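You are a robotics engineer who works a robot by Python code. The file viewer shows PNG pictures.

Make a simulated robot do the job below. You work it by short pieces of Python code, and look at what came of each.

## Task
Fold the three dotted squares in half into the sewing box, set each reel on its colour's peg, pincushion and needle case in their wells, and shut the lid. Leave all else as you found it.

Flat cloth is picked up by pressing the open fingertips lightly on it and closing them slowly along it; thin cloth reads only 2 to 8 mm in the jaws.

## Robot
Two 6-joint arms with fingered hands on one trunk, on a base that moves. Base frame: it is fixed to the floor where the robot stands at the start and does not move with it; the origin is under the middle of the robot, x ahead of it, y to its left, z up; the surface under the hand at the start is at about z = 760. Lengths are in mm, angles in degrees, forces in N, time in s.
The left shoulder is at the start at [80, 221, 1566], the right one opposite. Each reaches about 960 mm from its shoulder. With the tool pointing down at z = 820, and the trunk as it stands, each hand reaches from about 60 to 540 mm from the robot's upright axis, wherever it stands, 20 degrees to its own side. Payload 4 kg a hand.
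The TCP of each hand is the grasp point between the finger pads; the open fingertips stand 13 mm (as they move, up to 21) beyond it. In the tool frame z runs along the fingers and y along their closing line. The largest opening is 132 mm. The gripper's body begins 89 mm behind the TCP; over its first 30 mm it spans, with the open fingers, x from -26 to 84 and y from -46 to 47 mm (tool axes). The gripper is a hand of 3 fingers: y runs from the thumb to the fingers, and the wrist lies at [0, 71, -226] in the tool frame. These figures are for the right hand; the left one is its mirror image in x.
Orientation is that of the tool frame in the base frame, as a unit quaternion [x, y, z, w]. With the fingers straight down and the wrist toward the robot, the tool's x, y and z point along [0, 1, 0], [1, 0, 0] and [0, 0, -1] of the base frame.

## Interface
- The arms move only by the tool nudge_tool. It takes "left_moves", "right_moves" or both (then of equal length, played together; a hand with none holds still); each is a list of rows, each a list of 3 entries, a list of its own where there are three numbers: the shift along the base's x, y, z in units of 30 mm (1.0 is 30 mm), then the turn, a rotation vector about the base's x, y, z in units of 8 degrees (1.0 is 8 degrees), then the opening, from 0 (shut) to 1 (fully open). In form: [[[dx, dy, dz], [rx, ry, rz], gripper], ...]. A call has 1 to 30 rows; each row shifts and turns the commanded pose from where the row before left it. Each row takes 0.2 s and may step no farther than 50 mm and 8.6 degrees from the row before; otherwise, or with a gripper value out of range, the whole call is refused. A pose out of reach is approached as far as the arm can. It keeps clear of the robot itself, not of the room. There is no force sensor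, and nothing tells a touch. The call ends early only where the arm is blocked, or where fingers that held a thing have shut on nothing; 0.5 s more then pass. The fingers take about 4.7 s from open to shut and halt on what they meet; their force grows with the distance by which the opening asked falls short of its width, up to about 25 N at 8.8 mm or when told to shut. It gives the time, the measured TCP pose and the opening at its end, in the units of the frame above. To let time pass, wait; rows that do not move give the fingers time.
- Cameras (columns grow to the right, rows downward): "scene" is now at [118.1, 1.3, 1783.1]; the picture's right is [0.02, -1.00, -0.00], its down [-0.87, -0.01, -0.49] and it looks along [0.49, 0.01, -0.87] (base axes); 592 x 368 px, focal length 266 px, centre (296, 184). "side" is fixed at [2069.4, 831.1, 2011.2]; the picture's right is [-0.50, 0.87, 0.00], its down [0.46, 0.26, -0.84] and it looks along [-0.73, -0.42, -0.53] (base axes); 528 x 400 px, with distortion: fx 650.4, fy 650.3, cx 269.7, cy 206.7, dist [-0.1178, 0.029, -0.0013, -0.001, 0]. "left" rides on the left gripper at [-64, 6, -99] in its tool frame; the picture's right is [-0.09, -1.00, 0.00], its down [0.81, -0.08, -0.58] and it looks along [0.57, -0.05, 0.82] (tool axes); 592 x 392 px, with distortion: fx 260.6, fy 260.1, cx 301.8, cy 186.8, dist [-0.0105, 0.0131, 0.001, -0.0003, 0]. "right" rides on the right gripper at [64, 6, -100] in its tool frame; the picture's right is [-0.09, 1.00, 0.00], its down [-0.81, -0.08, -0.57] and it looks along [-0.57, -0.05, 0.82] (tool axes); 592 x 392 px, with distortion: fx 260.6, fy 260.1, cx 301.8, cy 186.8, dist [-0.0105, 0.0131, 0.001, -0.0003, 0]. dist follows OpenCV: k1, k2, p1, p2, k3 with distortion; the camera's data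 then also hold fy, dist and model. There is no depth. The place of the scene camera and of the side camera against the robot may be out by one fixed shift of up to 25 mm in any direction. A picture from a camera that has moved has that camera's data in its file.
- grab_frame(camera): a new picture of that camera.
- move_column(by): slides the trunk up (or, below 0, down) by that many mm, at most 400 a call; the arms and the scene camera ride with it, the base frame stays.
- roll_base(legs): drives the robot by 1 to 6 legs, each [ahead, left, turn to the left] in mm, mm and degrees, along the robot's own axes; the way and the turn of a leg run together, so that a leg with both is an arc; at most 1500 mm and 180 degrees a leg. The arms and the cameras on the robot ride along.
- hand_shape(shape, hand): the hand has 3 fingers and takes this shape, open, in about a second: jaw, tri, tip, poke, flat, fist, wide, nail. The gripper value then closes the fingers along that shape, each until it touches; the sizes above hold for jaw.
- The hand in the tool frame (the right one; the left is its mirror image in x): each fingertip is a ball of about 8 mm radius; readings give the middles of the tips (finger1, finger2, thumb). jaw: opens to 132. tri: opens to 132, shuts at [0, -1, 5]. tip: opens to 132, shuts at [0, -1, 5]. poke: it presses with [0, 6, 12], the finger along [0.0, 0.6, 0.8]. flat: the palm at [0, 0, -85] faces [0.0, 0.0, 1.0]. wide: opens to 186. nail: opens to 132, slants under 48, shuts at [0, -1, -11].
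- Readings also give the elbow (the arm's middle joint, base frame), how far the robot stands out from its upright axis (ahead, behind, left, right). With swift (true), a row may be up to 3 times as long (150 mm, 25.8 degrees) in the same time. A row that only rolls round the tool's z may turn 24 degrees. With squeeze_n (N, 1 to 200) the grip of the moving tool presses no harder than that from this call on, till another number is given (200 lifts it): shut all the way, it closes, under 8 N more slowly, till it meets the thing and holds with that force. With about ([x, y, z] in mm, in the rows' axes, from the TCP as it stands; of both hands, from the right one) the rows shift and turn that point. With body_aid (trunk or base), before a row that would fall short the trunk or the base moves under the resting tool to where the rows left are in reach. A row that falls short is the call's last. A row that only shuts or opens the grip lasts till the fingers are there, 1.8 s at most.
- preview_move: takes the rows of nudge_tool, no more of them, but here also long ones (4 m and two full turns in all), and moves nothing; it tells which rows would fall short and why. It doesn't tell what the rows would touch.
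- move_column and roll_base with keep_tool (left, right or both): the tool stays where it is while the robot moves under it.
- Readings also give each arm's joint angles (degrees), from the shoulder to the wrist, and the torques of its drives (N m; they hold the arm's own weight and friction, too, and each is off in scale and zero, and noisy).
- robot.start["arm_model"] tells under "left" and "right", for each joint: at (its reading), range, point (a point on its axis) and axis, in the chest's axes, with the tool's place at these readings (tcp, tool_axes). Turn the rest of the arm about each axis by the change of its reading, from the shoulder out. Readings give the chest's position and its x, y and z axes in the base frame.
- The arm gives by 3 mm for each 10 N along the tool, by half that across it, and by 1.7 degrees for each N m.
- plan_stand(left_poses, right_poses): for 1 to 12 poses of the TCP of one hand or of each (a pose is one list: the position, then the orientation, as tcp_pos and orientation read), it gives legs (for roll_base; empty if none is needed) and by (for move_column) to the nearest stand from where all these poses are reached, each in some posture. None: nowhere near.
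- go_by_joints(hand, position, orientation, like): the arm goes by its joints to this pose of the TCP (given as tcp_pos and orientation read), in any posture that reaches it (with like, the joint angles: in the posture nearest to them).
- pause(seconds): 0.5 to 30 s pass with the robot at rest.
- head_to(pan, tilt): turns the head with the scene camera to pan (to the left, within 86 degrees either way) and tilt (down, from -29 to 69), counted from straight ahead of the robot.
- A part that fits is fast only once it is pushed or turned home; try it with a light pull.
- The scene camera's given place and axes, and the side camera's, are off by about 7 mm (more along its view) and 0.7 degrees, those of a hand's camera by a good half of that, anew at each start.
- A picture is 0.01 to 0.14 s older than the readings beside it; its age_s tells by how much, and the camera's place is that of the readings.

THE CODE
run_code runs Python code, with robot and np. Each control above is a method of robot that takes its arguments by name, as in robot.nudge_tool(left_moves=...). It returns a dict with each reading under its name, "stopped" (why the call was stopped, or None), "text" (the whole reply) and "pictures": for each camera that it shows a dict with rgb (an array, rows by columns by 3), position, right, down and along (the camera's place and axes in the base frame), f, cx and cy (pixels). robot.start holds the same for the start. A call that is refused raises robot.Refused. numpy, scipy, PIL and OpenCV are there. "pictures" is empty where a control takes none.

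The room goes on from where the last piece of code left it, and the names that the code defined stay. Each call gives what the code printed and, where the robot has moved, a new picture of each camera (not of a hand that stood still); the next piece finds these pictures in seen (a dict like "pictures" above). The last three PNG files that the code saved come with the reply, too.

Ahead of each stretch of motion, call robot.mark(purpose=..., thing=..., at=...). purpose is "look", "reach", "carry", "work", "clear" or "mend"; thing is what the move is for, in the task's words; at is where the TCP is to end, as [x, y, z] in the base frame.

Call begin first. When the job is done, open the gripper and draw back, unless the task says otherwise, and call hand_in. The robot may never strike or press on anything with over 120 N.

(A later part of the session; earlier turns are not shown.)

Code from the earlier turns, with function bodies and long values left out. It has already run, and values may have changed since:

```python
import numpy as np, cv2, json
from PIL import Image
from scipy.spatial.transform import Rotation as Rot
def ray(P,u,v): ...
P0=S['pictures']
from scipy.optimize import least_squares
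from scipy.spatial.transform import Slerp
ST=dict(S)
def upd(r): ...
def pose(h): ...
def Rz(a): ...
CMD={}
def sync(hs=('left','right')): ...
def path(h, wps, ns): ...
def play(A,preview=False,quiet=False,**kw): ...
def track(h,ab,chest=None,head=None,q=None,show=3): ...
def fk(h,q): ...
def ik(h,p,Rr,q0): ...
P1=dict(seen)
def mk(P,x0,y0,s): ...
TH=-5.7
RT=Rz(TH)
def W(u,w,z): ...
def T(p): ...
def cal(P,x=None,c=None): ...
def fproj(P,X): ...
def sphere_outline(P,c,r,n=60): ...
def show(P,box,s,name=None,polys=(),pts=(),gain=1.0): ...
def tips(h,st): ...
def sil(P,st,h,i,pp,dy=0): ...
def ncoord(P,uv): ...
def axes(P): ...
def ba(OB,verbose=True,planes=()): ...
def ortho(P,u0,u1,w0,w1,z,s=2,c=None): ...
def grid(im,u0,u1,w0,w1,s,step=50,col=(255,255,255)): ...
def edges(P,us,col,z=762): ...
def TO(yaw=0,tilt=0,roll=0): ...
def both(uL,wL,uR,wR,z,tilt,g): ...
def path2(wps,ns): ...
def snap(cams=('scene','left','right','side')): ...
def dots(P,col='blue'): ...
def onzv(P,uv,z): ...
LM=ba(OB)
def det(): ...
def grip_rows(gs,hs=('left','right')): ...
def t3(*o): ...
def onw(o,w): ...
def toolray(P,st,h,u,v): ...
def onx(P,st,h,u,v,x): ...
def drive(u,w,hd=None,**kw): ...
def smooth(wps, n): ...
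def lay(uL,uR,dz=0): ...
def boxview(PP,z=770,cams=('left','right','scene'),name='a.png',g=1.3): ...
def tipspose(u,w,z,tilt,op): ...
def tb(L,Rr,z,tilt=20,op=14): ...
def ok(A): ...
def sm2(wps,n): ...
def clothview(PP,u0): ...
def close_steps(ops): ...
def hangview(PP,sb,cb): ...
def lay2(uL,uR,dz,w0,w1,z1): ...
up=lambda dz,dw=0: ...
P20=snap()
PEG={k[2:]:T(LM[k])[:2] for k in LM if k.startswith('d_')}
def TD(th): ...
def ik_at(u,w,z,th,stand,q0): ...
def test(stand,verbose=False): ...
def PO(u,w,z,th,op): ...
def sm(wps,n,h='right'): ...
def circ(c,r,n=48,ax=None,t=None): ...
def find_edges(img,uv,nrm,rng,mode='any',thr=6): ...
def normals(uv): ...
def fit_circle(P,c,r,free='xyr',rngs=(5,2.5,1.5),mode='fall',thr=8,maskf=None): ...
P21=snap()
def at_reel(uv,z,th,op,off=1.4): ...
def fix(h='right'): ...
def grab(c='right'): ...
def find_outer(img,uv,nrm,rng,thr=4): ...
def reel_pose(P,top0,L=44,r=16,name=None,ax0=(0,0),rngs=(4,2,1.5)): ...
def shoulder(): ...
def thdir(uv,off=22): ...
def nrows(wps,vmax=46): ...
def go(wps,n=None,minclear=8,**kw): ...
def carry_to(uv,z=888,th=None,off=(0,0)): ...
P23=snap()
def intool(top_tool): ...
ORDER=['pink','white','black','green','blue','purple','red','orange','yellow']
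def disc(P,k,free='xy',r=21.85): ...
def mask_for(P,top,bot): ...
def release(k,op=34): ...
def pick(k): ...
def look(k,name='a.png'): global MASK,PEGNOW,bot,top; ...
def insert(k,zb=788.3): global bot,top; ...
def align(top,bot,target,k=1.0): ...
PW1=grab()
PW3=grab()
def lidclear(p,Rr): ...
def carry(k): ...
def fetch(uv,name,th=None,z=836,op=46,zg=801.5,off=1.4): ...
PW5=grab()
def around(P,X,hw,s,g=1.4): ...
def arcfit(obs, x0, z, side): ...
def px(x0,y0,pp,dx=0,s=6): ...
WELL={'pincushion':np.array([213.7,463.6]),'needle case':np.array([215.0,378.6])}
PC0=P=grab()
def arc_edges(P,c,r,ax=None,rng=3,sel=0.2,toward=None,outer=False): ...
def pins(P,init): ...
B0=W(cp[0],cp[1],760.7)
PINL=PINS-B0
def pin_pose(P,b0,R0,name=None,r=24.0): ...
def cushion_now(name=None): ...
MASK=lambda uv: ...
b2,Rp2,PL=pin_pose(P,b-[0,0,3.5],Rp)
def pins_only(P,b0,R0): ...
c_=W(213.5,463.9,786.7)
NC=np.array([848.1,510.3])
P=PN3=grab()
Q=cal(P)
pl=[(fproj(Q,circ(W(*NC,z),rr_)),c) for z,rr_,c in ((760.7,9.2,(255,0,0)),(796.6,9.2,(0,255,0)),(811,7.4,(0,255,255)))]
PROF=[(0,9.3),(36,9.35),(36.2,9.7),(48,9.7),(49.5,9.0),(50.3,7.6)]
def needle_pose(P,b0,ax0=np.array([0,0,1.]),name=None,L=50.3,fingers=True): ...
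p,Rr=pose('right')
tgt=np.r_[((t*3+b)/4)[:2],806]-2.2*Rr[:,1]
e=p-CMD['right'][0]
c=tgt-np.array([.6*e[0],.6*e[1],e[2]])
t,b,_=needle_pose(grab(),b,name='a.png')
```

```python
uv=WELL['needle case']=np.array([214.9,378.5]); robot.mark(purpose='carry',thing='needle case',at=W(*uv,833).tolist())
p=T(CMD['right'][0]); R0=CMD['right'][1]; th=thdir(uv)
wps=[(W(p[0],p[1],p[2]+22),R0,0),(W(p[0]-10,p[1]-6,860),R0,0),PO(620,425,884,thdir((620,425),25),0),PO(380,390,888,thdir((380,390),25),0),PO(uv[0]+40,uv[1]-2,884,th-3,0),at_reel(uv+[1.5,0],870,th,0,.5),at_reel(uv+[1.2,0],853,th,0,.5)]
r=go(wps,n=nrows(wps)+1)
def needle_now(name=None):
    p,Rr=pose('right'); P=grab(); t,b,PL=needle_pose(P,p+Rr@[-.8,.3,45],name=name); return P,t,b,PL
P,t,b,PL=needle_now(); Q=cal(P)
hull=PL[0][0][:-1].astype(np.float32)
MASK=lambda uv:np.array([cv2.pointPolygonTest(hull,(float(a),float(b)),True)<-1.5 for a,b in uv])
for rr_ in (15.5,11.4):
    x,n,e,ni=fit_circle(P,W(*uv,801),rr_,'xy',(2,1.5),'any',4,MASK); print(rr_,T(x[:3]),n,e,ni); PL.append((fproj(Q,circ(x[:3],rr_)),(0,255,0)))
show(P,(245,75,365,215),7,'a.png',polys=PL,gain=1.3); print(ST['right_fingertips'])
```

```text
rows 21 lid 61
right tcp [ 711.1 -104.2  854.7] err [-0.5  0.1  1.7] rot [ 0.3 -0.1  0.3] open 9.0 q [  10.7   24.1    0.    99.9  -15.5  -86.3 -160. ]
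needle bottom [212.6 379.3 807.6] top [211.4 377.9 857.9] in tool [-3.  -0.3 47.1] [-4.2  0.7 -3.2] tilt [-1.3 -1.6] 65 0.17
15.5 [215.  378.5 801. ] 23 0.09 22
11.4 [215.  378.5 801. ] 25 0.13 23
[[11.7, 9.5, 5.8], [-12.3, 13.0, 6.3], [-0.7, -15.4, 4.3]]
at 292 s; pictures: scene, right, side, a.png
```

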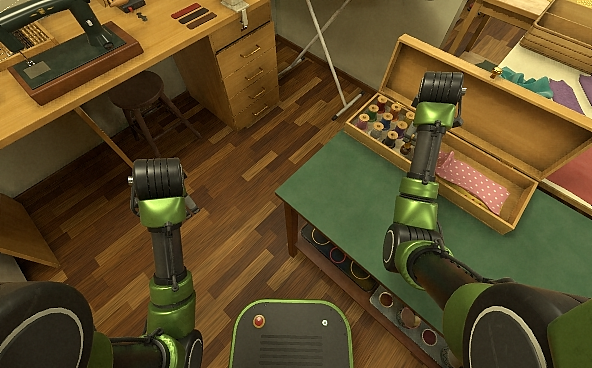

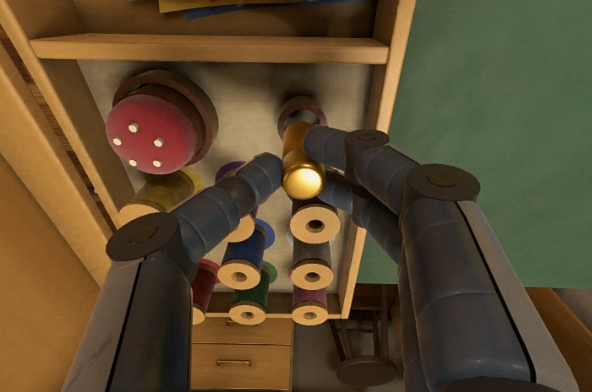

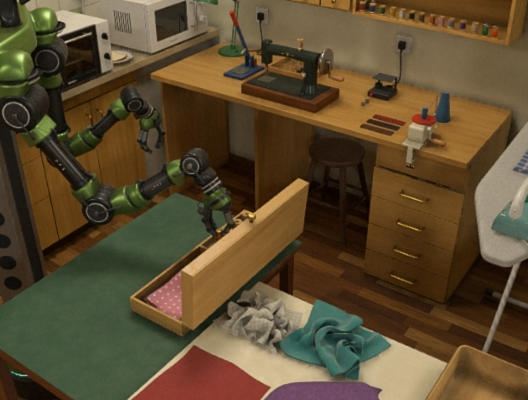

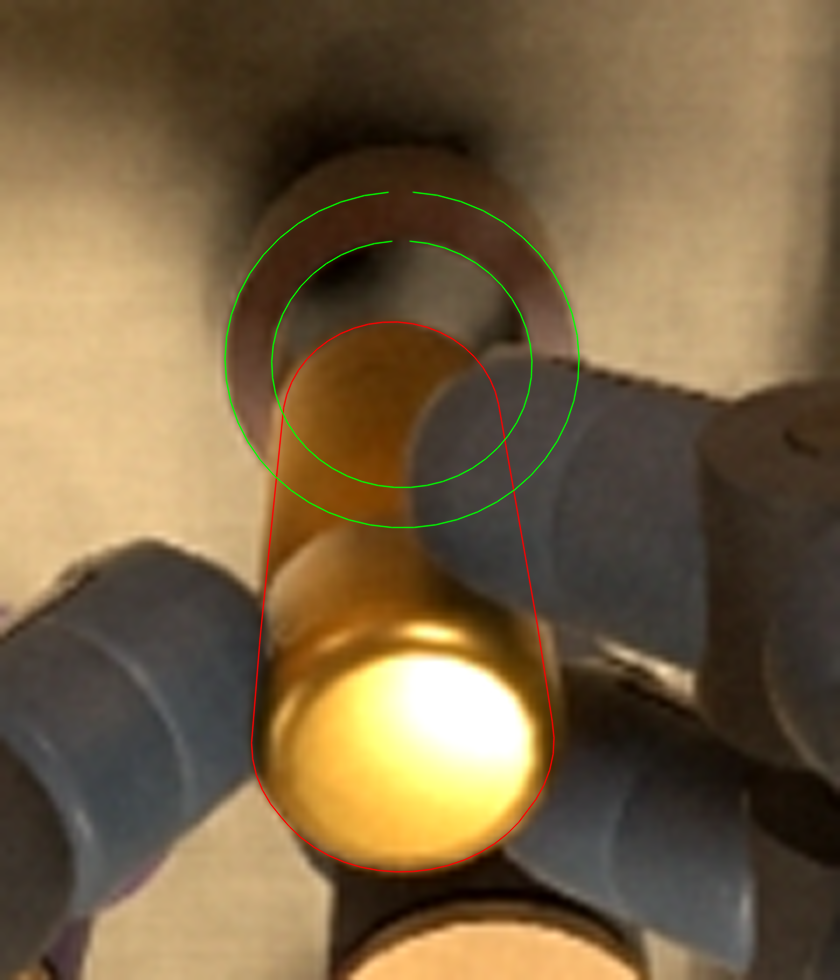

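```python
p,Rr=pose('right'); d=RT@np.array([1.6,-0.9,0]); e=p-CMD['right'][0]
c=p+d-np.array([.5*e[0],.5*e[1],e[2]])
r=play({'right':path('right',[(c-[0,0,4],None,0),(c-[0,0,12],None,0),(c-[0,0,20.5],None,0)],[2,2,2])})
P=grab(); Q=cal(P); p,Rr=pose('right'); bb=p+Rr@[-2.05,-.3,45]; print(T(bb),ST['right_joint torques'])
show(P,(245,75,365,215),7,'a.png',polys=[(fproj(Q,circ(W(215,378.5,801),11.4)),(0,255,0)),(PL[0][0],(255,0,0))],gain=1.3)
```

```text
right tcp [ 712.8 -104.6  834.2] err [-0.1  0.7  1.7] rot [ 0.3 -0.1  0.3] open 9.4 q [  10.9   22.7    0.    98.4  -15.5  -83.5 -159.4]
[215.2 379.2 789.2] [-0.37, 12.99, 0.3, 6.92, -0.06, 0.22, 0.07]
at 294 s; pictures: scene, right, side, a.png
```

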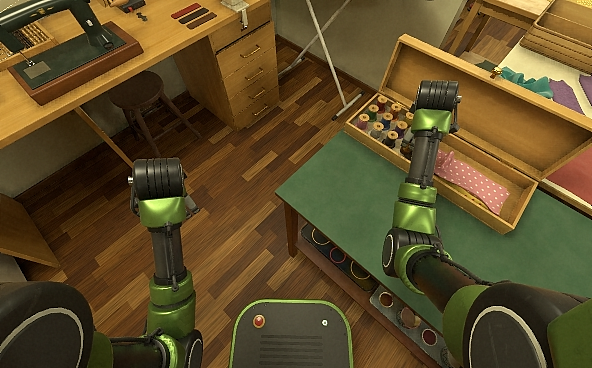

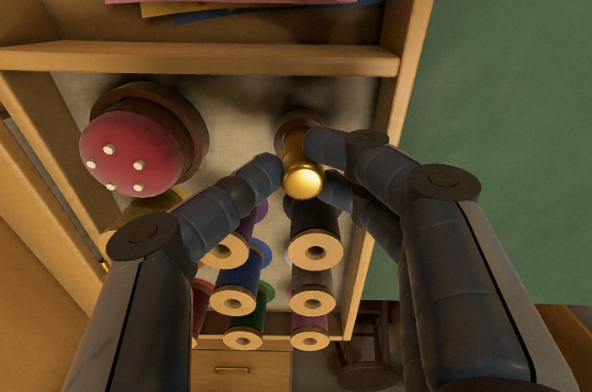

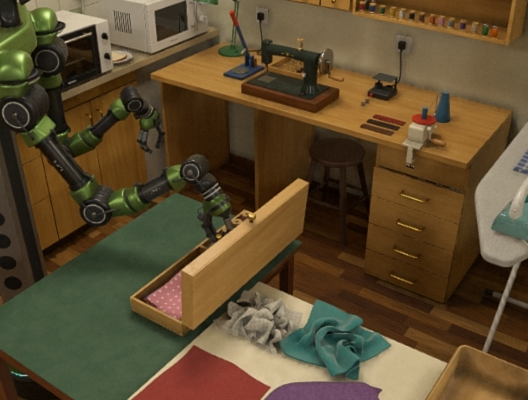

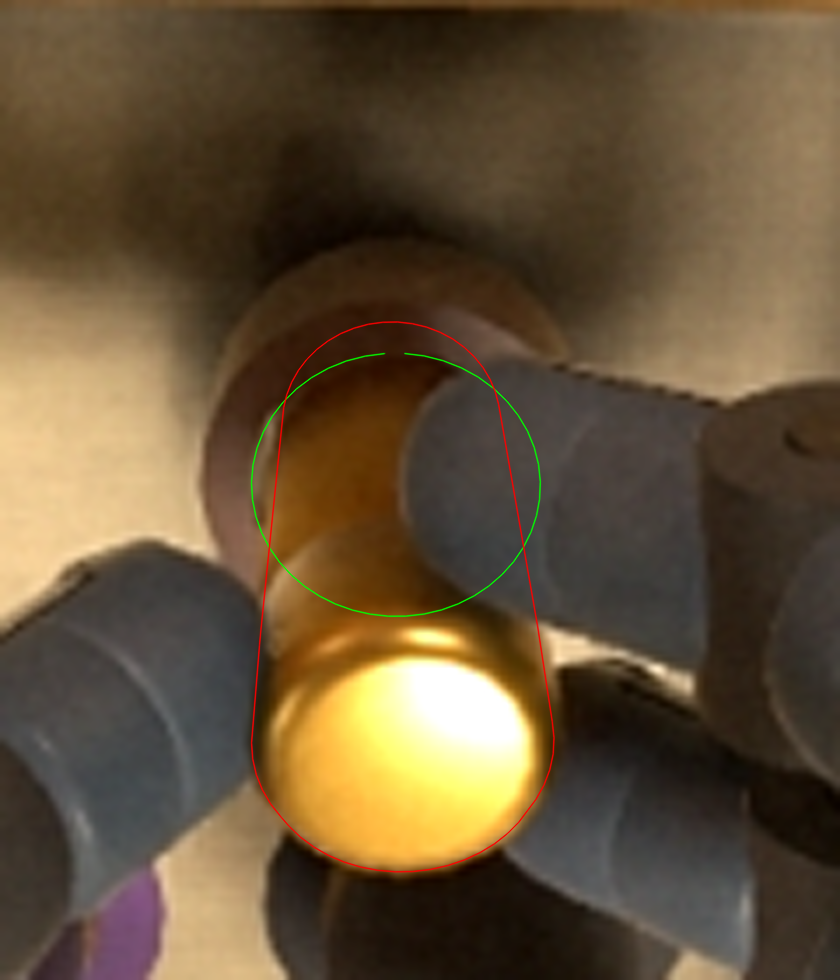

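```python
robot.mark(purpose='clear',thing='needle case',at=(CMD['right'][0]+[0,0,45]).tolist())
r=play(grip_rows([24/132],['right']),quiet=True)
P=grab(); Q=cal(P); t,b,_=None,None,None
pl=[(fproj(Q,circ(W(215,378.7,z),rr_)),c) for z,rr_,c in ((801,11.4,(0,255,0)),(786.7+50.3,7.6,(0,255,255)))]
show(P,(245,75,365,215),6,'a.png',polys=pl,gain=1.3)
RB=Rz(TH+0.85); AXU=RB[:,0]
# hinge: brass barrel seen in several views
def Rlid(tilt,th=-90): return Rot.from_rotvec(AXU*np.radians(tilt)).as_matrix()@TD(th+0.85)
K0=W(282.4,554.6,1019.6); H0=W(282.4,518,811)
def arc(a,t): return (H0+Rot.from_rotvec(AXU*np.radians(a)).as_matrix()@(K0-H0),Rlid(t),0)
q=np.array([10,50,0,50,-40,-70,-100.])
for s in np.linspace(0,1,6):
    p_,R_,_=arc(94.5*s,18+47*s); q,e=ik('right',p_,R_,q); print(T(p_),q,round(e,1),'elbow',T(fk('right',q)[2][3]),'wrist',T(fk('right',q)[2][5]),'cam',T(p_+R_@[64,6,-100]))
ims=[grid(np.clip(ortho(Pk,40,180,495,545,811,6)*1.5,0,255).astype(np.uint8),40,180,495,545,6,10) for Pk in (PW1,PW3,PW5,P23['right'])]
Image.fromarray(np.vstack(ims)).save('b.png')
```

```text
[ 282.4  554.6 1019.6] [  17.6   60.2    0.    59.4  -48.2 -113.   -82.7] 2.1 elbow [ 341.9  196.8 1096.2] wrist [ 212.7  484.8 1233.3] cam [ 277.8  462.8 1094.9]
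[ 283.4  485.1 1020.2] [  13.7   43.6    0.    88.8  -55.1 -113.   -86.2] 22.7 elbow [ 348.1  135.2 1003.7] wrist [ 217.6  380.1 1207.1] cam [ 279.   382.1 1079.5]
[284.4 419.1 998.3] [   8.3   29.8    0.   107.7  -60.7 -113.   -82.7] 13.7 elbow [361.8  65.8 942.4] wrist [ 219.5  281.3 1169.7] cam [ 280.1  307.9 1040. ]
[285.2 363.8 956.1] [   1.8   16.4    0.   117.8  -65.  -110.8  -71.9] 0.0 elbow [390.9  -7.6 899.9] wrist [ 217.   199.9 1112.2] cam [281.  247.2 979.1]
[285.8 325.1 898.3] [  -4.3    3.     0.   118.9  -68.2 -103.9  -53. ] 0.0 elbow [441.1 -77.  876. ] wrist [ 217.9  137.9 1025.7] cam [281.6 206.3 902. ]
[286.1 307.2 831.1] [ -8.6  -5.3   0.  110.6 -72.3 -97.1 -30.7] 0.0 elbow [ 480.1 -114.8  871.5] wrist [218.5 101.7 926.4] cam [281.8 189.4 815.4]
at 295 s; pictures: scene, right, side, a.png, b.png
```

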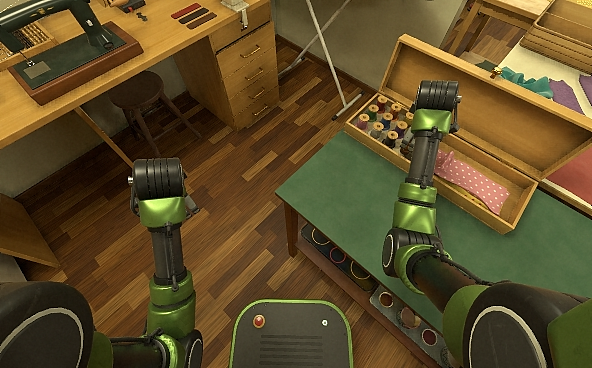

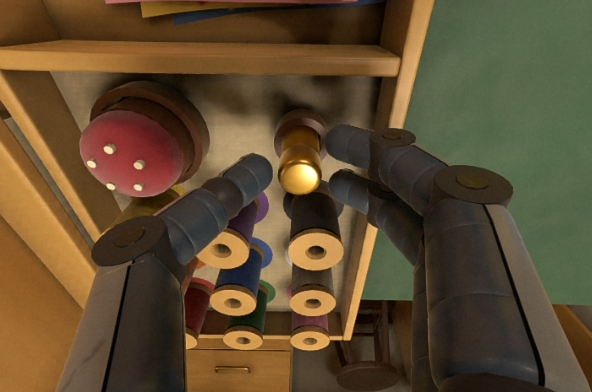

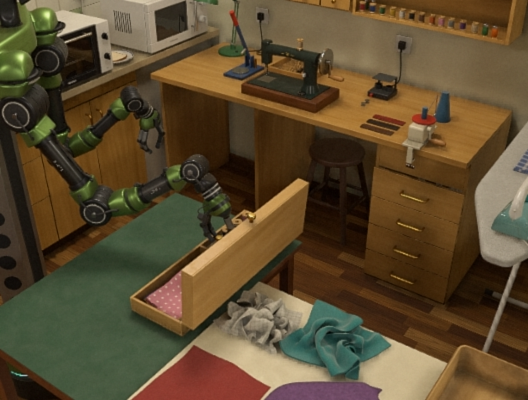

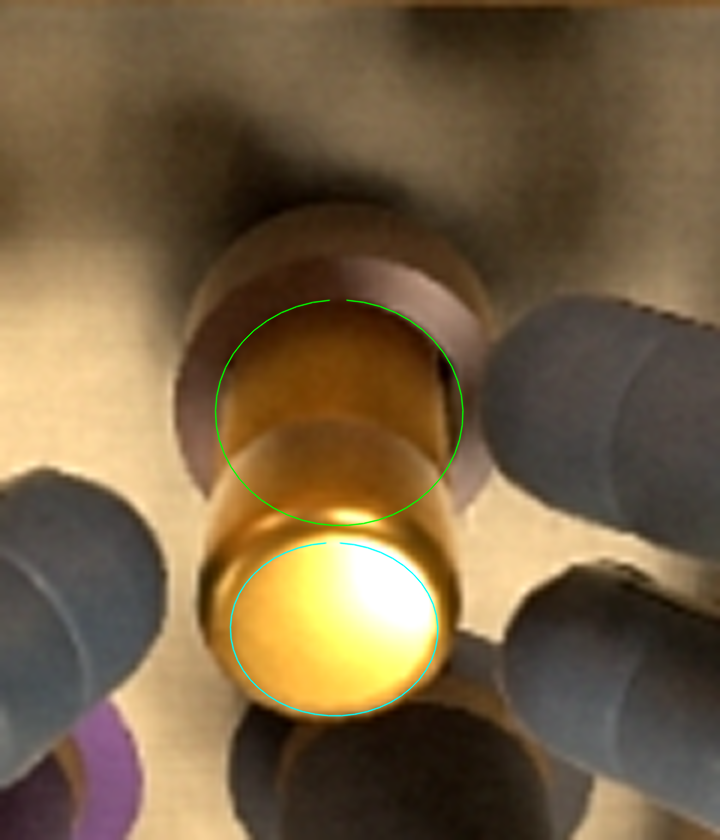

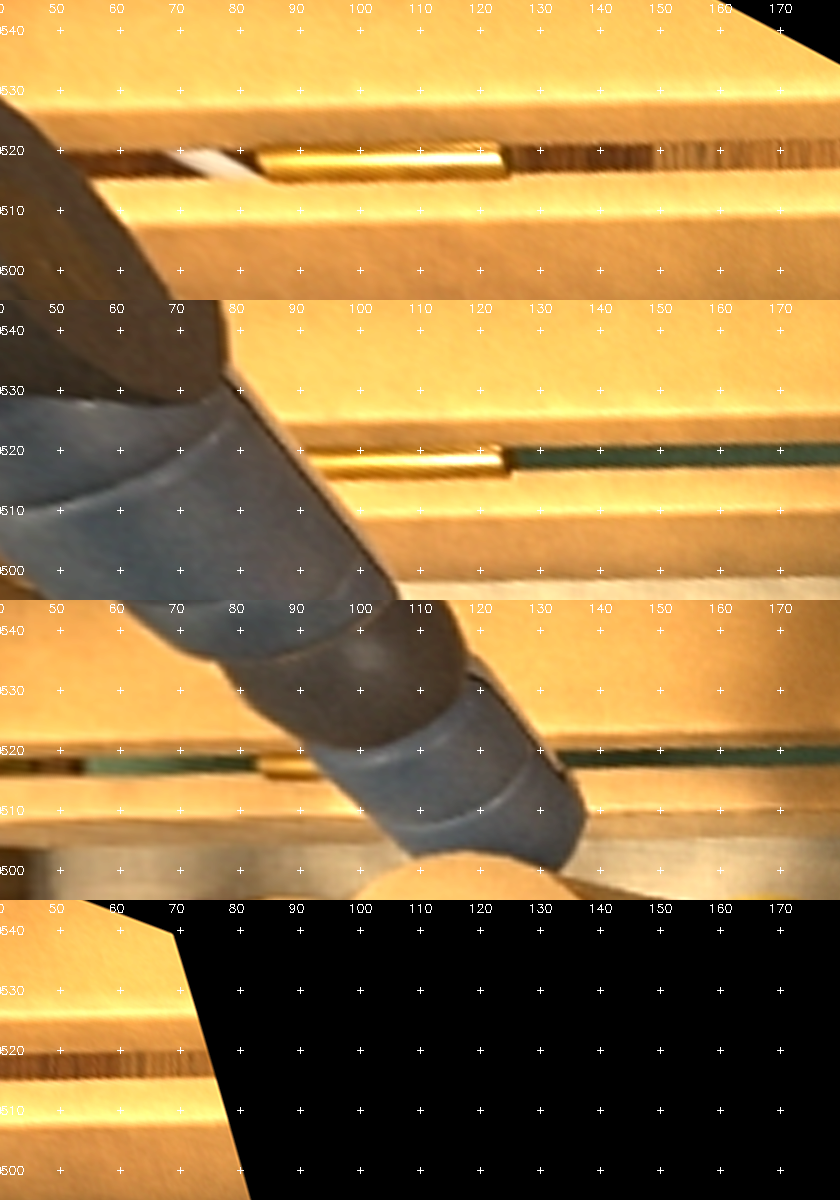

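```python
r=upd(robot.move_column(by=110)); sync(); det()
H0=W(282.4,520.8,811)
P=PT=grab(); Q=cal(P); pl=[]
for k in ORDER:
    uvp=fproj(Q,W(*PEG[k],830.7))[0]
    x,n,e,ni=fit_circle(P,W(*PEG[k],830.7),16,'xyz',(3,1.5),'fall',8); print(k,T(x[:3])-[*PEG[k],830.7],n,ni); pl.append((fproj(Q,circ(x[:3],16)),(0,255,255)))
show(P,(100,0,450,260),4,'a.png',polys=pl,gain=1.2)
q=np.array([10,50,0,50,-40,-70,-100.])
for s in np.linspace(0,1,6):
    p_,R_,_=arc(94.5*s,20+45*s); q,e=ik('right',p_,R_,q); print(T(p_),q,round(e,1),'elbow',T(fk('right',q)[2][3]))
```

```text
left [-105.3 -208.   946.1] 28.1 [[-11.4, 21.2, 4.5], [11.7, 22.5, 5.2], [0.1, -22.5, 4.8]] [-0.25, 5.5, 0.05, 7.25, -0.4, 0.31, -0.12]
right [216.9 378.9 943.2] 23.9 [[12.1, 19.6, 4.7], [-12.5, 19.2, 4.8], [-0.3, -20.5, 3.8]] [-0.1, 13.8, 0.0, 7.87, -0.16, 0.05, -0.02]
pink [2.3 0.7 1.4] 46 40
white [1.2 0.4 0.3] 48 48
black [0.4 0.4 1. ] 48 47
green [1.6 0.9 1.4] 45 39
blue [0.3 1.7 0.3] 36 33
purple [0.3 1.2 0.4] 26 25
red [ 8.7 -2.2  9.1] 22 18
orange [-26.4  19.7 -42.4] 11 8
yellow [0.2 0.6 0.5] 48 48
[ 282.4  554.6 1019.6] [  17.3   51.3    0.    57.8  -45.9 -104.7  -73.2] 0.0 elbow [ 351.6  171.1 1154.3]
[ 283.4  485.2 1019.3] [  13.2   35.1    0.    85.5  -51.5 -108.5  -74.4] 0.0 elbow [ 364.3   99.8 1074. ]
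[284.4 419.7 996.5] [   7.9   20.9    0.   101.6  -56.2 -106.7  -68. ] 0.0 elbow [ 387.9   23.7 1021.9]
[285.2 365.  953.8] [   1.7    7.7    0.   108.   -60.5 -101.8  -54.3] 0.0 elbow [425.5 -49.1 992. ]
[285.8 327.2 895.6] [ -4.2  -1.8   0.  104.6 -65.3 -95.9 -34.9] 0.0 elbow [463.6 -98.5 982.2]
[286.  310.2 828.3] [ -8.2  -5.    0.   91.5 -71.  -90.8 -12.9] 0.0 elbow [ 478.3 -113.2  981.3]
at 297 s; pictures: scene, right, left, side, a.png
```

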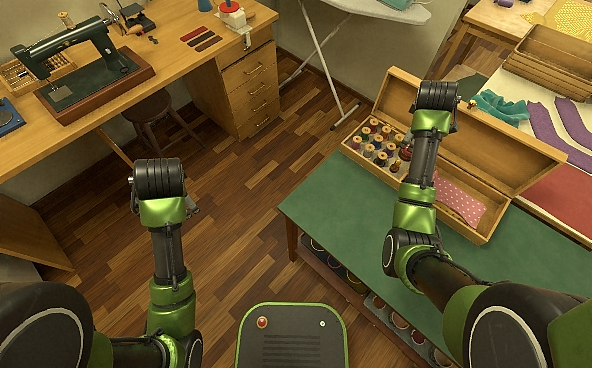

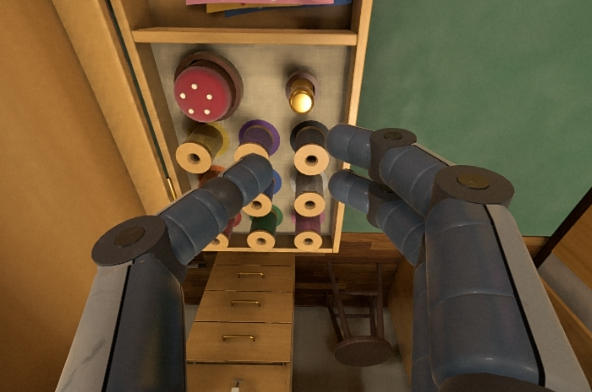

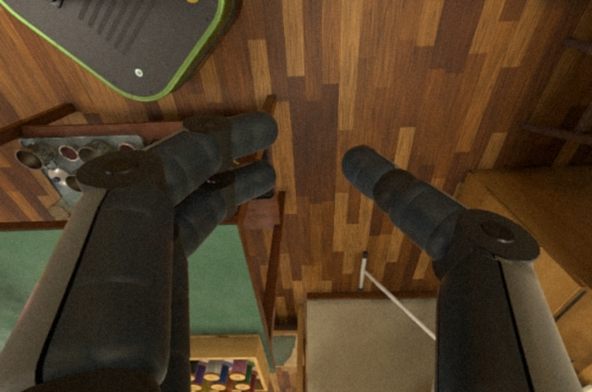

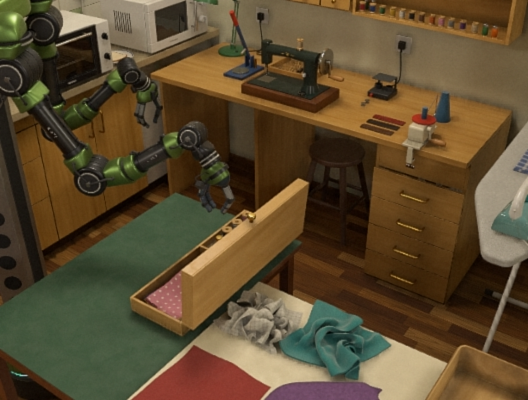

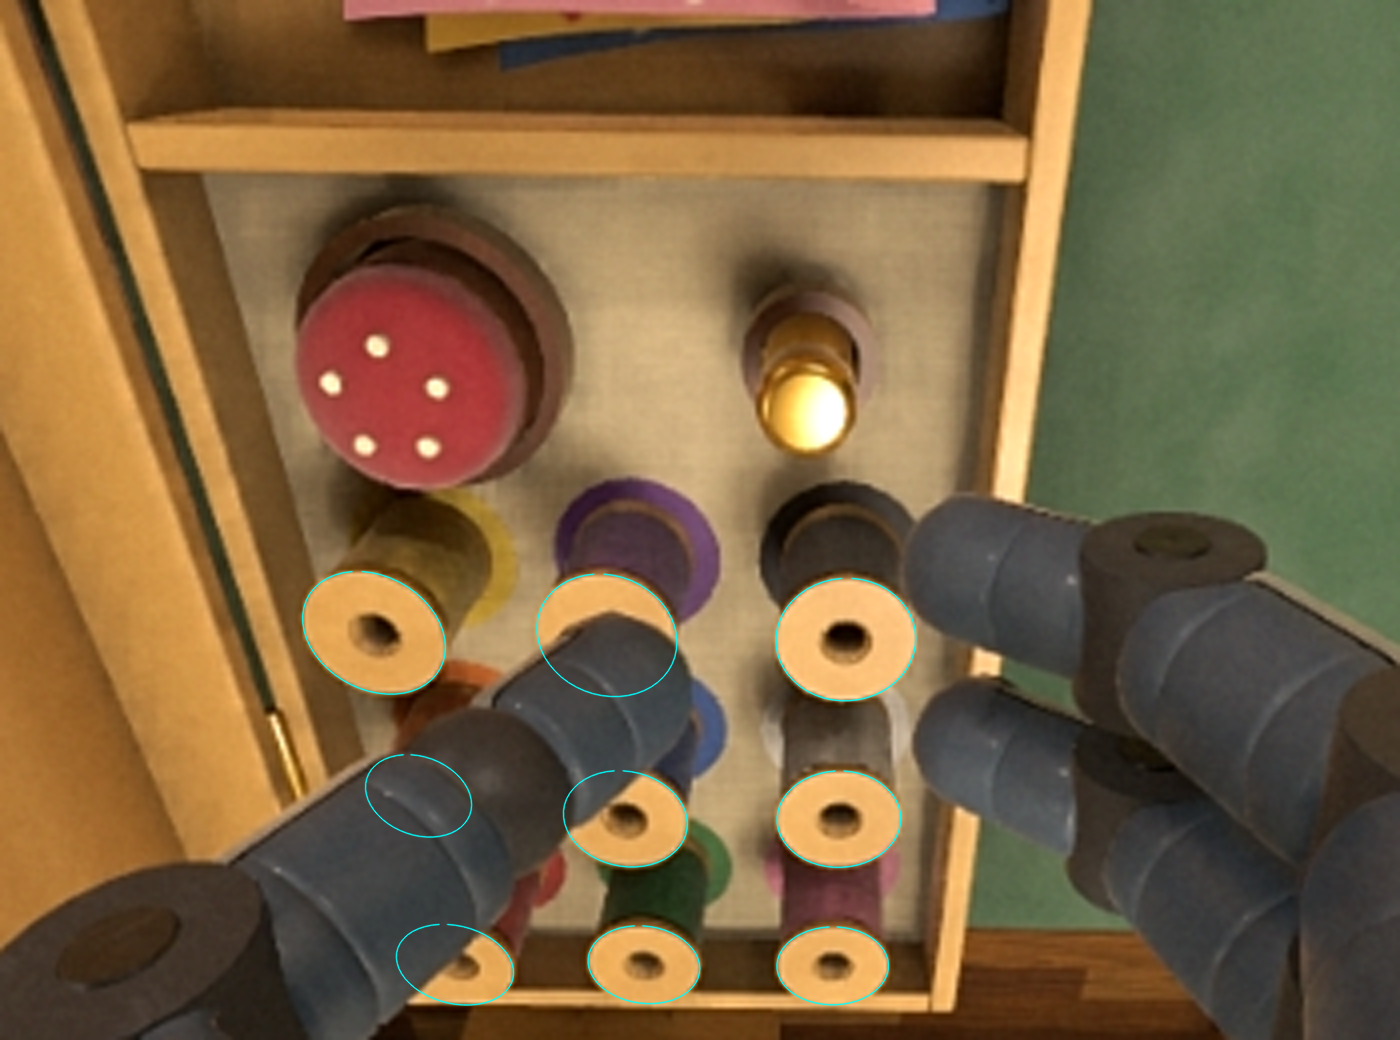

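```python
def heightmap(PL_,PR_,zs=np.arange(766,816,1.0)):
    sc_=[]
    for z in zs:
        a=ortho(PL_,260,550,335,510,z,1).astype(np.float32)[...,1]; b=ortho(PR_,260,550,335,510,z,1).astype(np.float32)[...,1]
        a-=cv2.GaussianBlur(a,(0,0),5); b-=cv2.GaussianBlur(b,(0,0),5); G=lambda x:cv2.GaussianBlur(x,(0,0),7)
        sc_.append(G(a*b)/np.sqrt(G(a*a)*G(b*b)+1))
    sc_=np.array(sc_); return zs[sc_.argmax(0)],sc_.max(0)
Zm,Sm=heightmap(P20['left'],P20['right'])
print('u:',list(range(290,530,20)))
for w in range(475,355,-15): print(w,[int(Zm[510-w,u-260]) if Sm[510-w,u-260]>.6 else 0 for u in range(290,530,20)])
Ps=grab('scene'); Pd=grab('side')
Image.fromarray(np.hstack([show(Ps,(420,160,530,260),7),show(Pd,(120,240,230,340),7,gain=1.3)])).save('a.png')
```

```text
u: [290, 310, 330, 350, 370, 390, 410, 430, 450, 470, 490, 510]
475 [0, 0, 796, 0, 0, 0, 0, 0, 0, 774, 774, 0]
460 [772, 0, 0, 773, 0, 0, 0, 0, 774, 774, 774, 774]
445 [773, 0, 0, 0, 0, 0, 0, 0, 774, 787, 775, 775]
430 [0, 0, 0, 0, 0, 0, 0, 0, 0, 773, 774, 774]
415 [0, 0, 0, 0, 0, 0, 775, 0, 0, 773, 774, 774]
400 [774, 789, 0, 0, 0, 777, 799, 0, 0, 773, 774, 775]
385 [0, 0, 0, 800, 0, 802, 0, 786, 0, 0, 781, 0]
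370 [0, 769, 796, 797, 0, 801, 0, 788, 798, 0, 0, 0]
at 297 s; pictures: a.png
```

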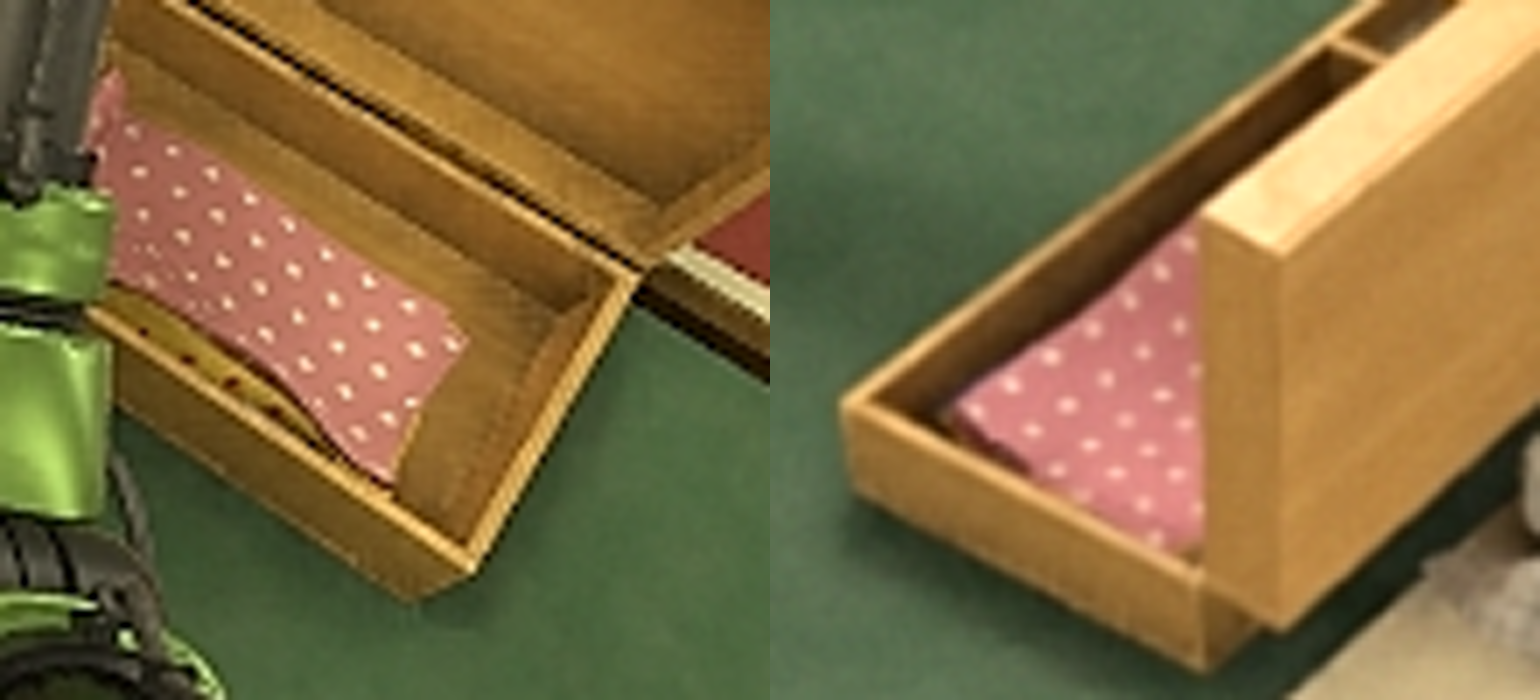

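```python
R20=Rlid(20); robot.mark(purpose='reach',thing='lid',at=K0.tolist())
pre=(K0-50*R20[:,2],R20,40/132)
mid=(W(250,450,1030),Slerp([0,1],Rot.from_matrix([CMD['right'][1],R20]))(.55).as_matrix(),34/132)
A={'right':sm([mid,pre],17)}; track('right',A['right']); print([round(lidclear(*a[:2])) for a in A['right']])
r=go([mid,pre],n=17)
P=PK1=grab(); show(P,(200,40,400,240),5,'a.png',polys=[(sphere_outline(cal(P),K0,10),(0,255,255))],gain=1.2)
```

```text
right 0 [  10.6   23.5    0.    97.5  -17.4  -83.8 -156.3] 0.0 elb [ 848.1 -457.4 1030.1]
right 3 [  11.    26.3    0.    97.7  -25.2  -88.2 -144.3] 0.0 elb [ 842.5 -442.5 1039.6]
right 6 [  11.8   31.     0.    95.2  -34.6  -94.3 -128.9] 0.0 elb [ 834.5 -418.5 1056.9]
right 9 [  13.    36.8    0.    88.9  -42.6 -100.9 -112.4] 0.0 elb [ 827.4 -389.4 1081.6]
right 12 [  14.7   43.5    0.    79.4  -47.2 -106.6  -96.4] 0.0 elb [ 823.5 -358.3 1113.1]
right 15 [  16.3   49.6    0.    69.2  -48.1 -110.2  -82.6] 0.0 elb [ 822.7 -332.5 1144.8]
right 16 [  16.7   51.1    0.    66.4  -48.  -110.9  -79.2] 0.0 elb [ 822.9 -326.5 1153.2]
[88, 84, 81, 79, 78, 73, 69, 65, 60, 53, 45, 39, 35, 33, 33, 34, 33]
rows 17 lid 33
right tcp [ 794.5   47.  1067.3] err [0.9 0.2 0.7] rot [0.3 0.1 0. ] open 37.4 q [  17.1   50.3    0.    68.9  -48.2 -111.4  -80.2]
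at 301 s; pictures: scene, right, side, a.png
```

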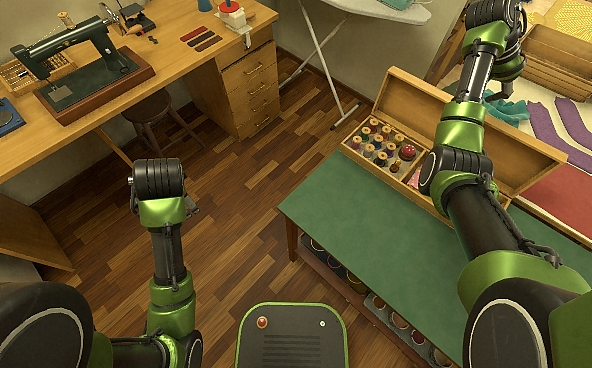

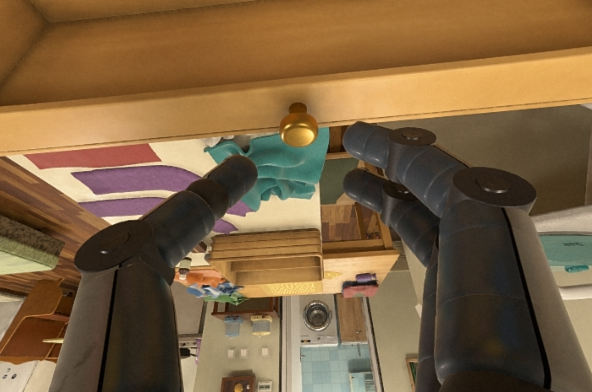

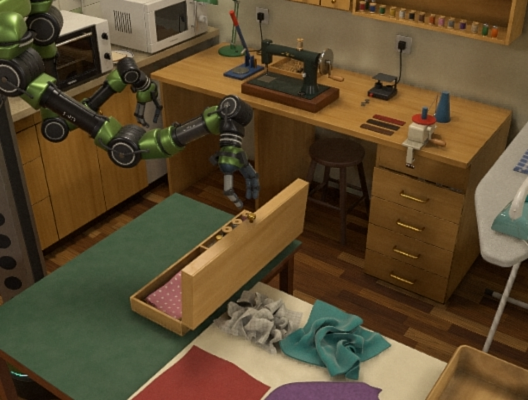

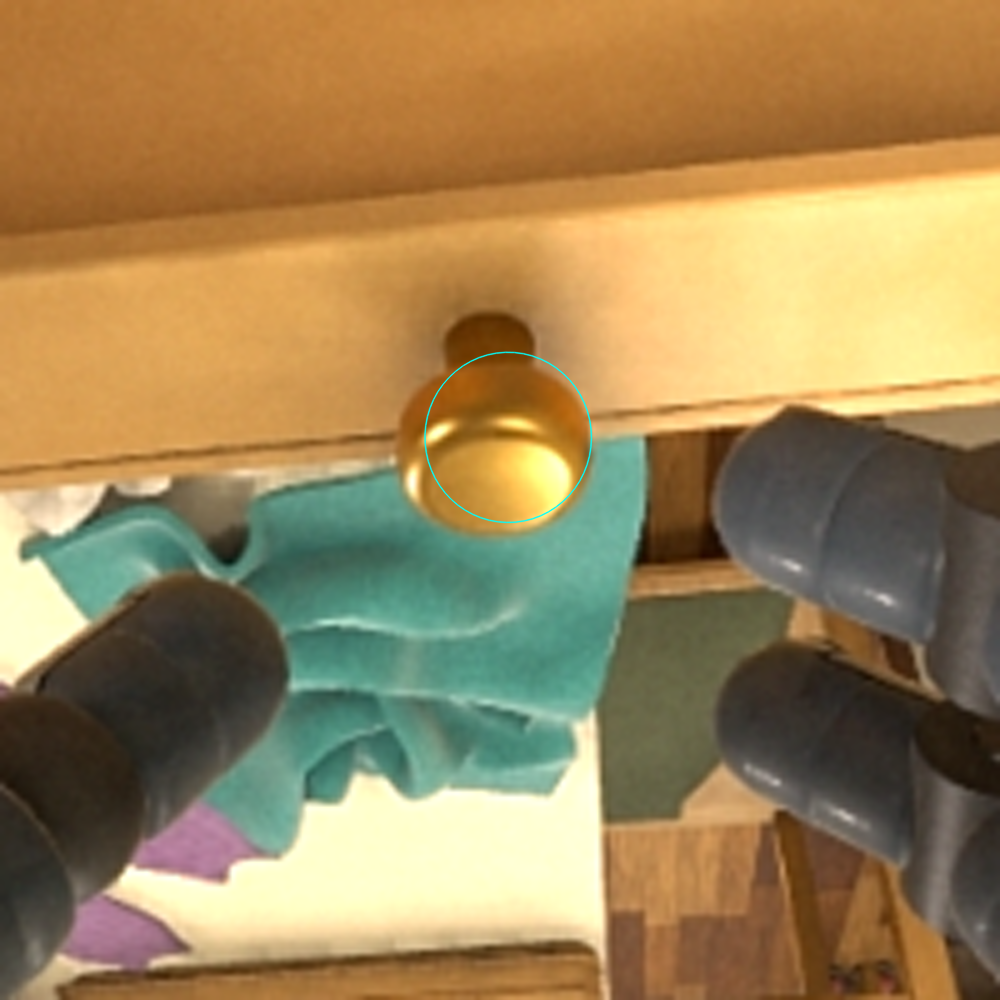

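```python
Q=cal(PK1); kk=mk(Q,200,40,5)
SDk=mk(cal(P0['side']),0,170,4)
Hh=T(H0)
def lid2t(du,n,l,a): a=np.radians(a); return H0+RB@np.array([du,n*np.cos(a)+l*np.sin(a),-n*np.sin(a)+l*np.cos(a)])
def t2lid(X,a): d=(X-H0)@RB; a=np.radians(a); return np.array([d[0],d[1]*np.cos(a)-d[2]*np.sin(a),d[1]*np.sin(a)+d[2]*np.cos(a)])
def onl(o,l,a):
    p,d=ray(*o); p1=t2lid(p,a); d1=t2lid(p+d,a)-p1; return p1+d1*(l-p1[2])/d1[2]
print('box front outer face',T(LM['boxNL']),T(LM['boxNR']),'-> l=',520.8-329.3)
for a in (3,4,5):
    print(a,'front edge',onl(kk(490,222),191.5,a),'back edge',onl(kk(250,474),191.5,a),'stem base',onl(kk(489,347),191.5,a),'head top',[onl(kk(499,477),l,a) for l in (214,218)])
print(t2lid(W(553.7,535.2,1000.3),4),t2lid(W(6.2,535.1,1000.9),4),t2lid(W(554.9,572.1,998.6),4),t2lid(K0,4))
Pd=grab('side'); a=show(P0['side'],(235,200,270,235),14,gain=1.3); b=show(P1['left'],(350,357,385,392),14,gain=1.3); c_=show(P21['scene'],(463,75,498,110),14)
Image.fromarray(np.hstack([a,b,c_])).save('a.png')
```

```text
box front outer face [ 10.4 325.2 811.8] [561.  331.7 808.6] -> l= 191.49999999999994
3 front edge [  0.4   6.3 191.5] back edge [ 38.8  44.1 191.5] stem base [  2.5  25.  191.5] head top [array([  1.9,  25.3, 214. ]), array([  1.6,  21. , 218. ])]
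4 front edge [  0.4   3.  191.5] back edge [ 39.1  41.5 191.5] stem base [  2.5  22.  191.5] head top [array([  2.,  22., 214.]), array([  1.7,  17.5, 218. ])]
5 front edge [  0.4  -0.3 191.5] back edge [ 39.3  39.  191.5] stem base [  2.5  19.  191.5] head top [array([  2. ,  18.6, 214. ]), array([  1.7,  14. , 218. ])]
[271.5  -2.9 189.6] [-276.     5.1  190.7] [273.2  34.1 190.4] [  0.5  19.2 210.4]
at 301 s; pictures: a.png
```

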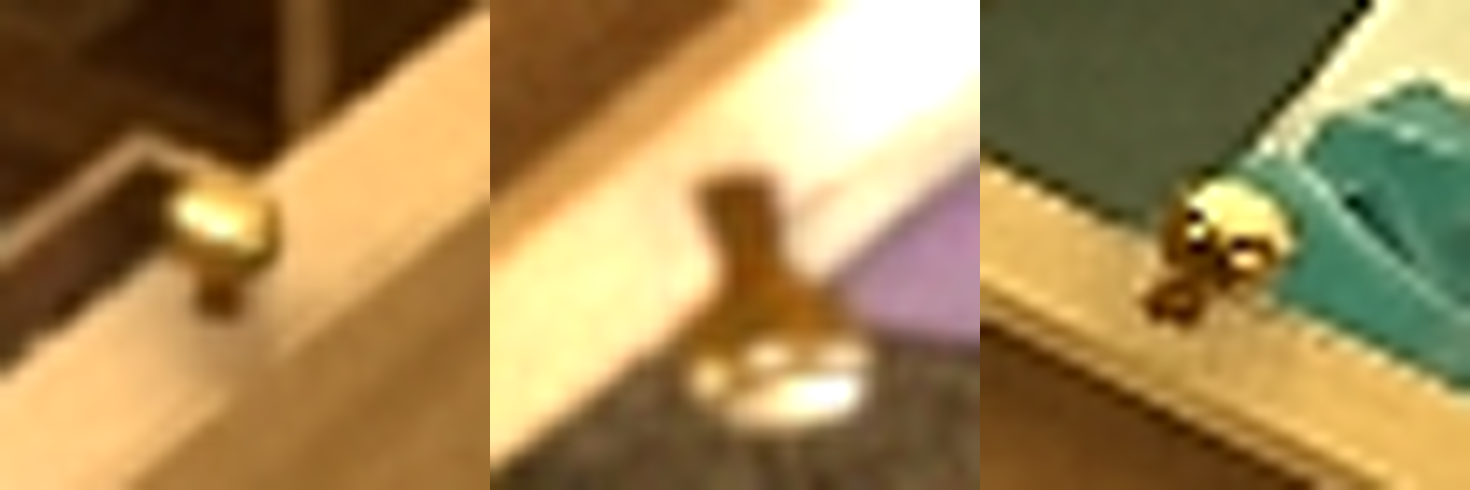

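```python
def knobpose(a,t,op,back=0):
    Rr=Rlid(t); G=lid2t(2.2,19,207.5,a); return (G-(5+back)*Rr[:,2]-2*Rr[:,1],Rr,op/132)
def tilt_of(a): return float(np.interp(-a,[-5,20,55,90],[14,34,55,70]))
n=26; s=np.linspace(0,1,n+1)[1:]; s=0.3*s+0.7*(3*s*s-2*s**3); AS=5-94.6*s
ARC=[knobpose(a,tilt_of(a),0) for a in AS]
AP=sm([knobpose(5,15,38,22),knobpose(5,14,36,0)],6)
track('right',AP+ARC,show=4); print(T(ARC[-1][0]),'cam',T(ARC[-1][0]+ARC[-1][1]@[64,6,-100]))
r=play({'right':AP})
P=PK2=grab(); Q=cal(P); ax=lid2t(0,0,1,5)-H0
show(P,(220,90,390,240),6,'a.png',polys=[(fproj(Q,circ(lid2t(2.2,19,l,5),rr_,48,ax)),c) for l,rr_,c in ((191.5,5.5,(255,0,0)),(208.5,11.5,(0,255,0)),(214.3,8,(0,255,255)))],gain=1.1)
```

```text
right 0 [  17.1   51.9    0.    64.2  -47.4 -110.5  -78.9] 0.0 elb [ 823.8 -322.7 1157.6]
right 4 [  18.4   56.1    0.    50.8  -44.1 -106.7  -75.6] 0.0 elb [ 826.6 -307.3 1181.4]
right 8 [  17.1   48.8    0.    63.7  -46.4 -108.2  -76.4] 0.0 elb [ 827.9 -333.4 1140.5]
right 12 [  13.4   34.6    0.    86.6  -51.7 -108.3  -74.6] 0.0 elb [ 833.3 -398.5 1071.6]
right 16 [   7.6   19.2    0.   103.1  -57.4 -104.3  -65.8] 0.0 elb [ 851.5 -483.4 1017.1]
right 20 [  0.6   4.8   0.  108.9 -63.6 -97.9 -48.5] 0.0 elb [ 887.3 -567.   987.9]
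right 24 [ -5.   -3.6   0.  104.4 -68.8 -93.7 -29.6] 0.0 elb [ 917.9 -612.5  981.6]
right 28 [ -8.2  -6.    0.   95.4 -72.8 -91.2 -14.1] 0.0 elb [ 928.6 -624.6  981.2]
right 31 [ -9.   -6.    0.   90.3 -74.6 -90.3  -7.5] 0.0 elb [ 928.3 -624.2  981.2]
[289.7 308.8 833.2] cam [285.5 192.8 807.6]
right tcp [ 799.3   66.1 1021. ] err [0.4 0.6 0.1] rot [ 0.2  0.  -0. ] open 35.6 q [  18.8   55.3    0.    52.2  -44.  -106.8  -75.9]
at 303 s; pictures: scene, right, side, a.png
```

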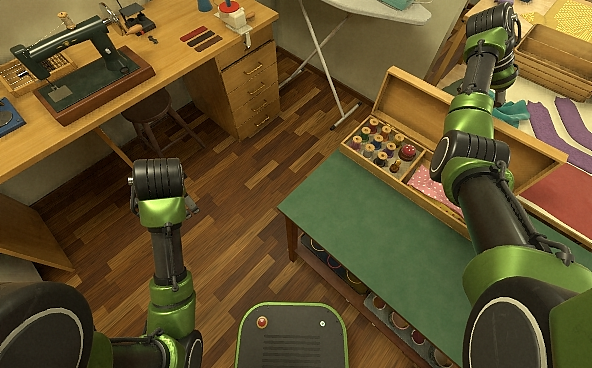

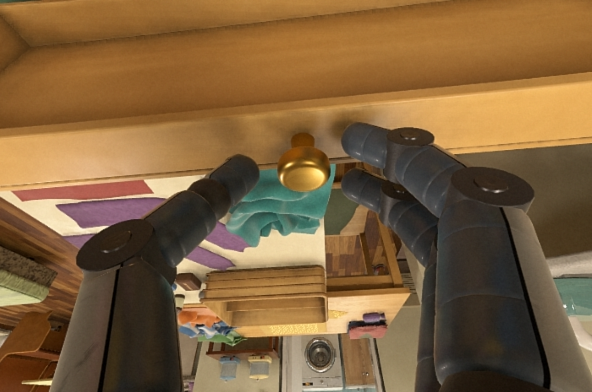

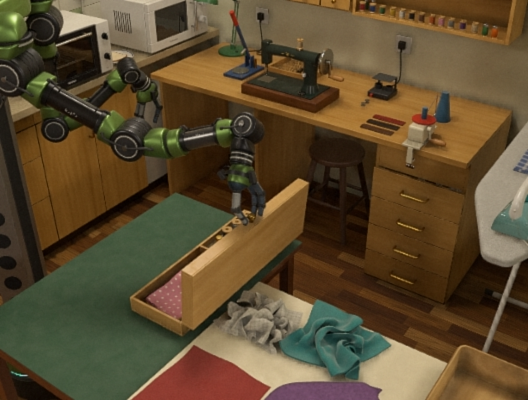

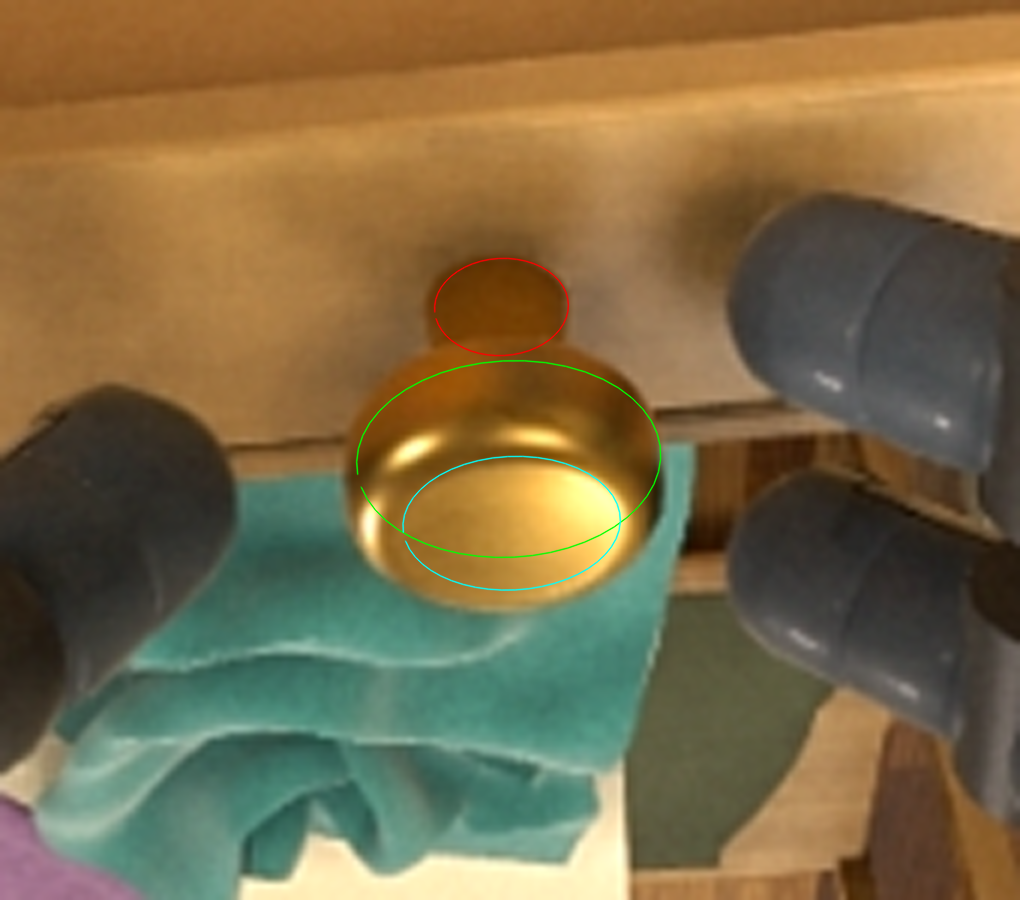

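```python
r=play(grip_rows([0],['right']),squeeze_n=12); print(ST['right_fingertips'])
assert 10<ST['right_opening']<24
robot.mark(purpose='work',thing='lid',at=ARC[-1][0].tolist())
r=play({'right':ARC}); det()
```

```text
right tcp [ 799.8   66.1 1020.5] err [ 0.9  0.6 -0.4] rot [ 0.2 -0.1 -0.1] open 14.4 q [  18.7   55.2    0.    52.4  -44.2 -106.8  -76. ]
[[12.9, 15.3, 4.9], [-11.7, 15.1, 5.0], [-0.4, -14.5, 3.4]]
right tcp [ 777.6 -184.6  835.2] err [-0.4 -3.1  2. ] rot [ 0.2 -0.1 -0. ] open 14.6 q [ -9.2  -6.6   0.   91.5 -74.7 -90.7  -7.6]
left [-105.3 -208.5  946.6] 28.1 [[-11.4, 21.2, 4.5], [11.7, 22.5, 5.2], [0.1, -22.5, 4.8]] [-0.24, 5.27, 0.13, 6.89, -0.35, 0.41, -0.07]
right [289.7 305.7 835.2] 14.6 [[11.7, 13.8, 4.5], [-11.5, 14.5, 4.3], [-0.1, -15.7, 3.9]] [-0.77, 6.43, 0.1, 7.5, -0.96, 0.31, 0.31]
at 310 s; pictures: scene, right, side
```

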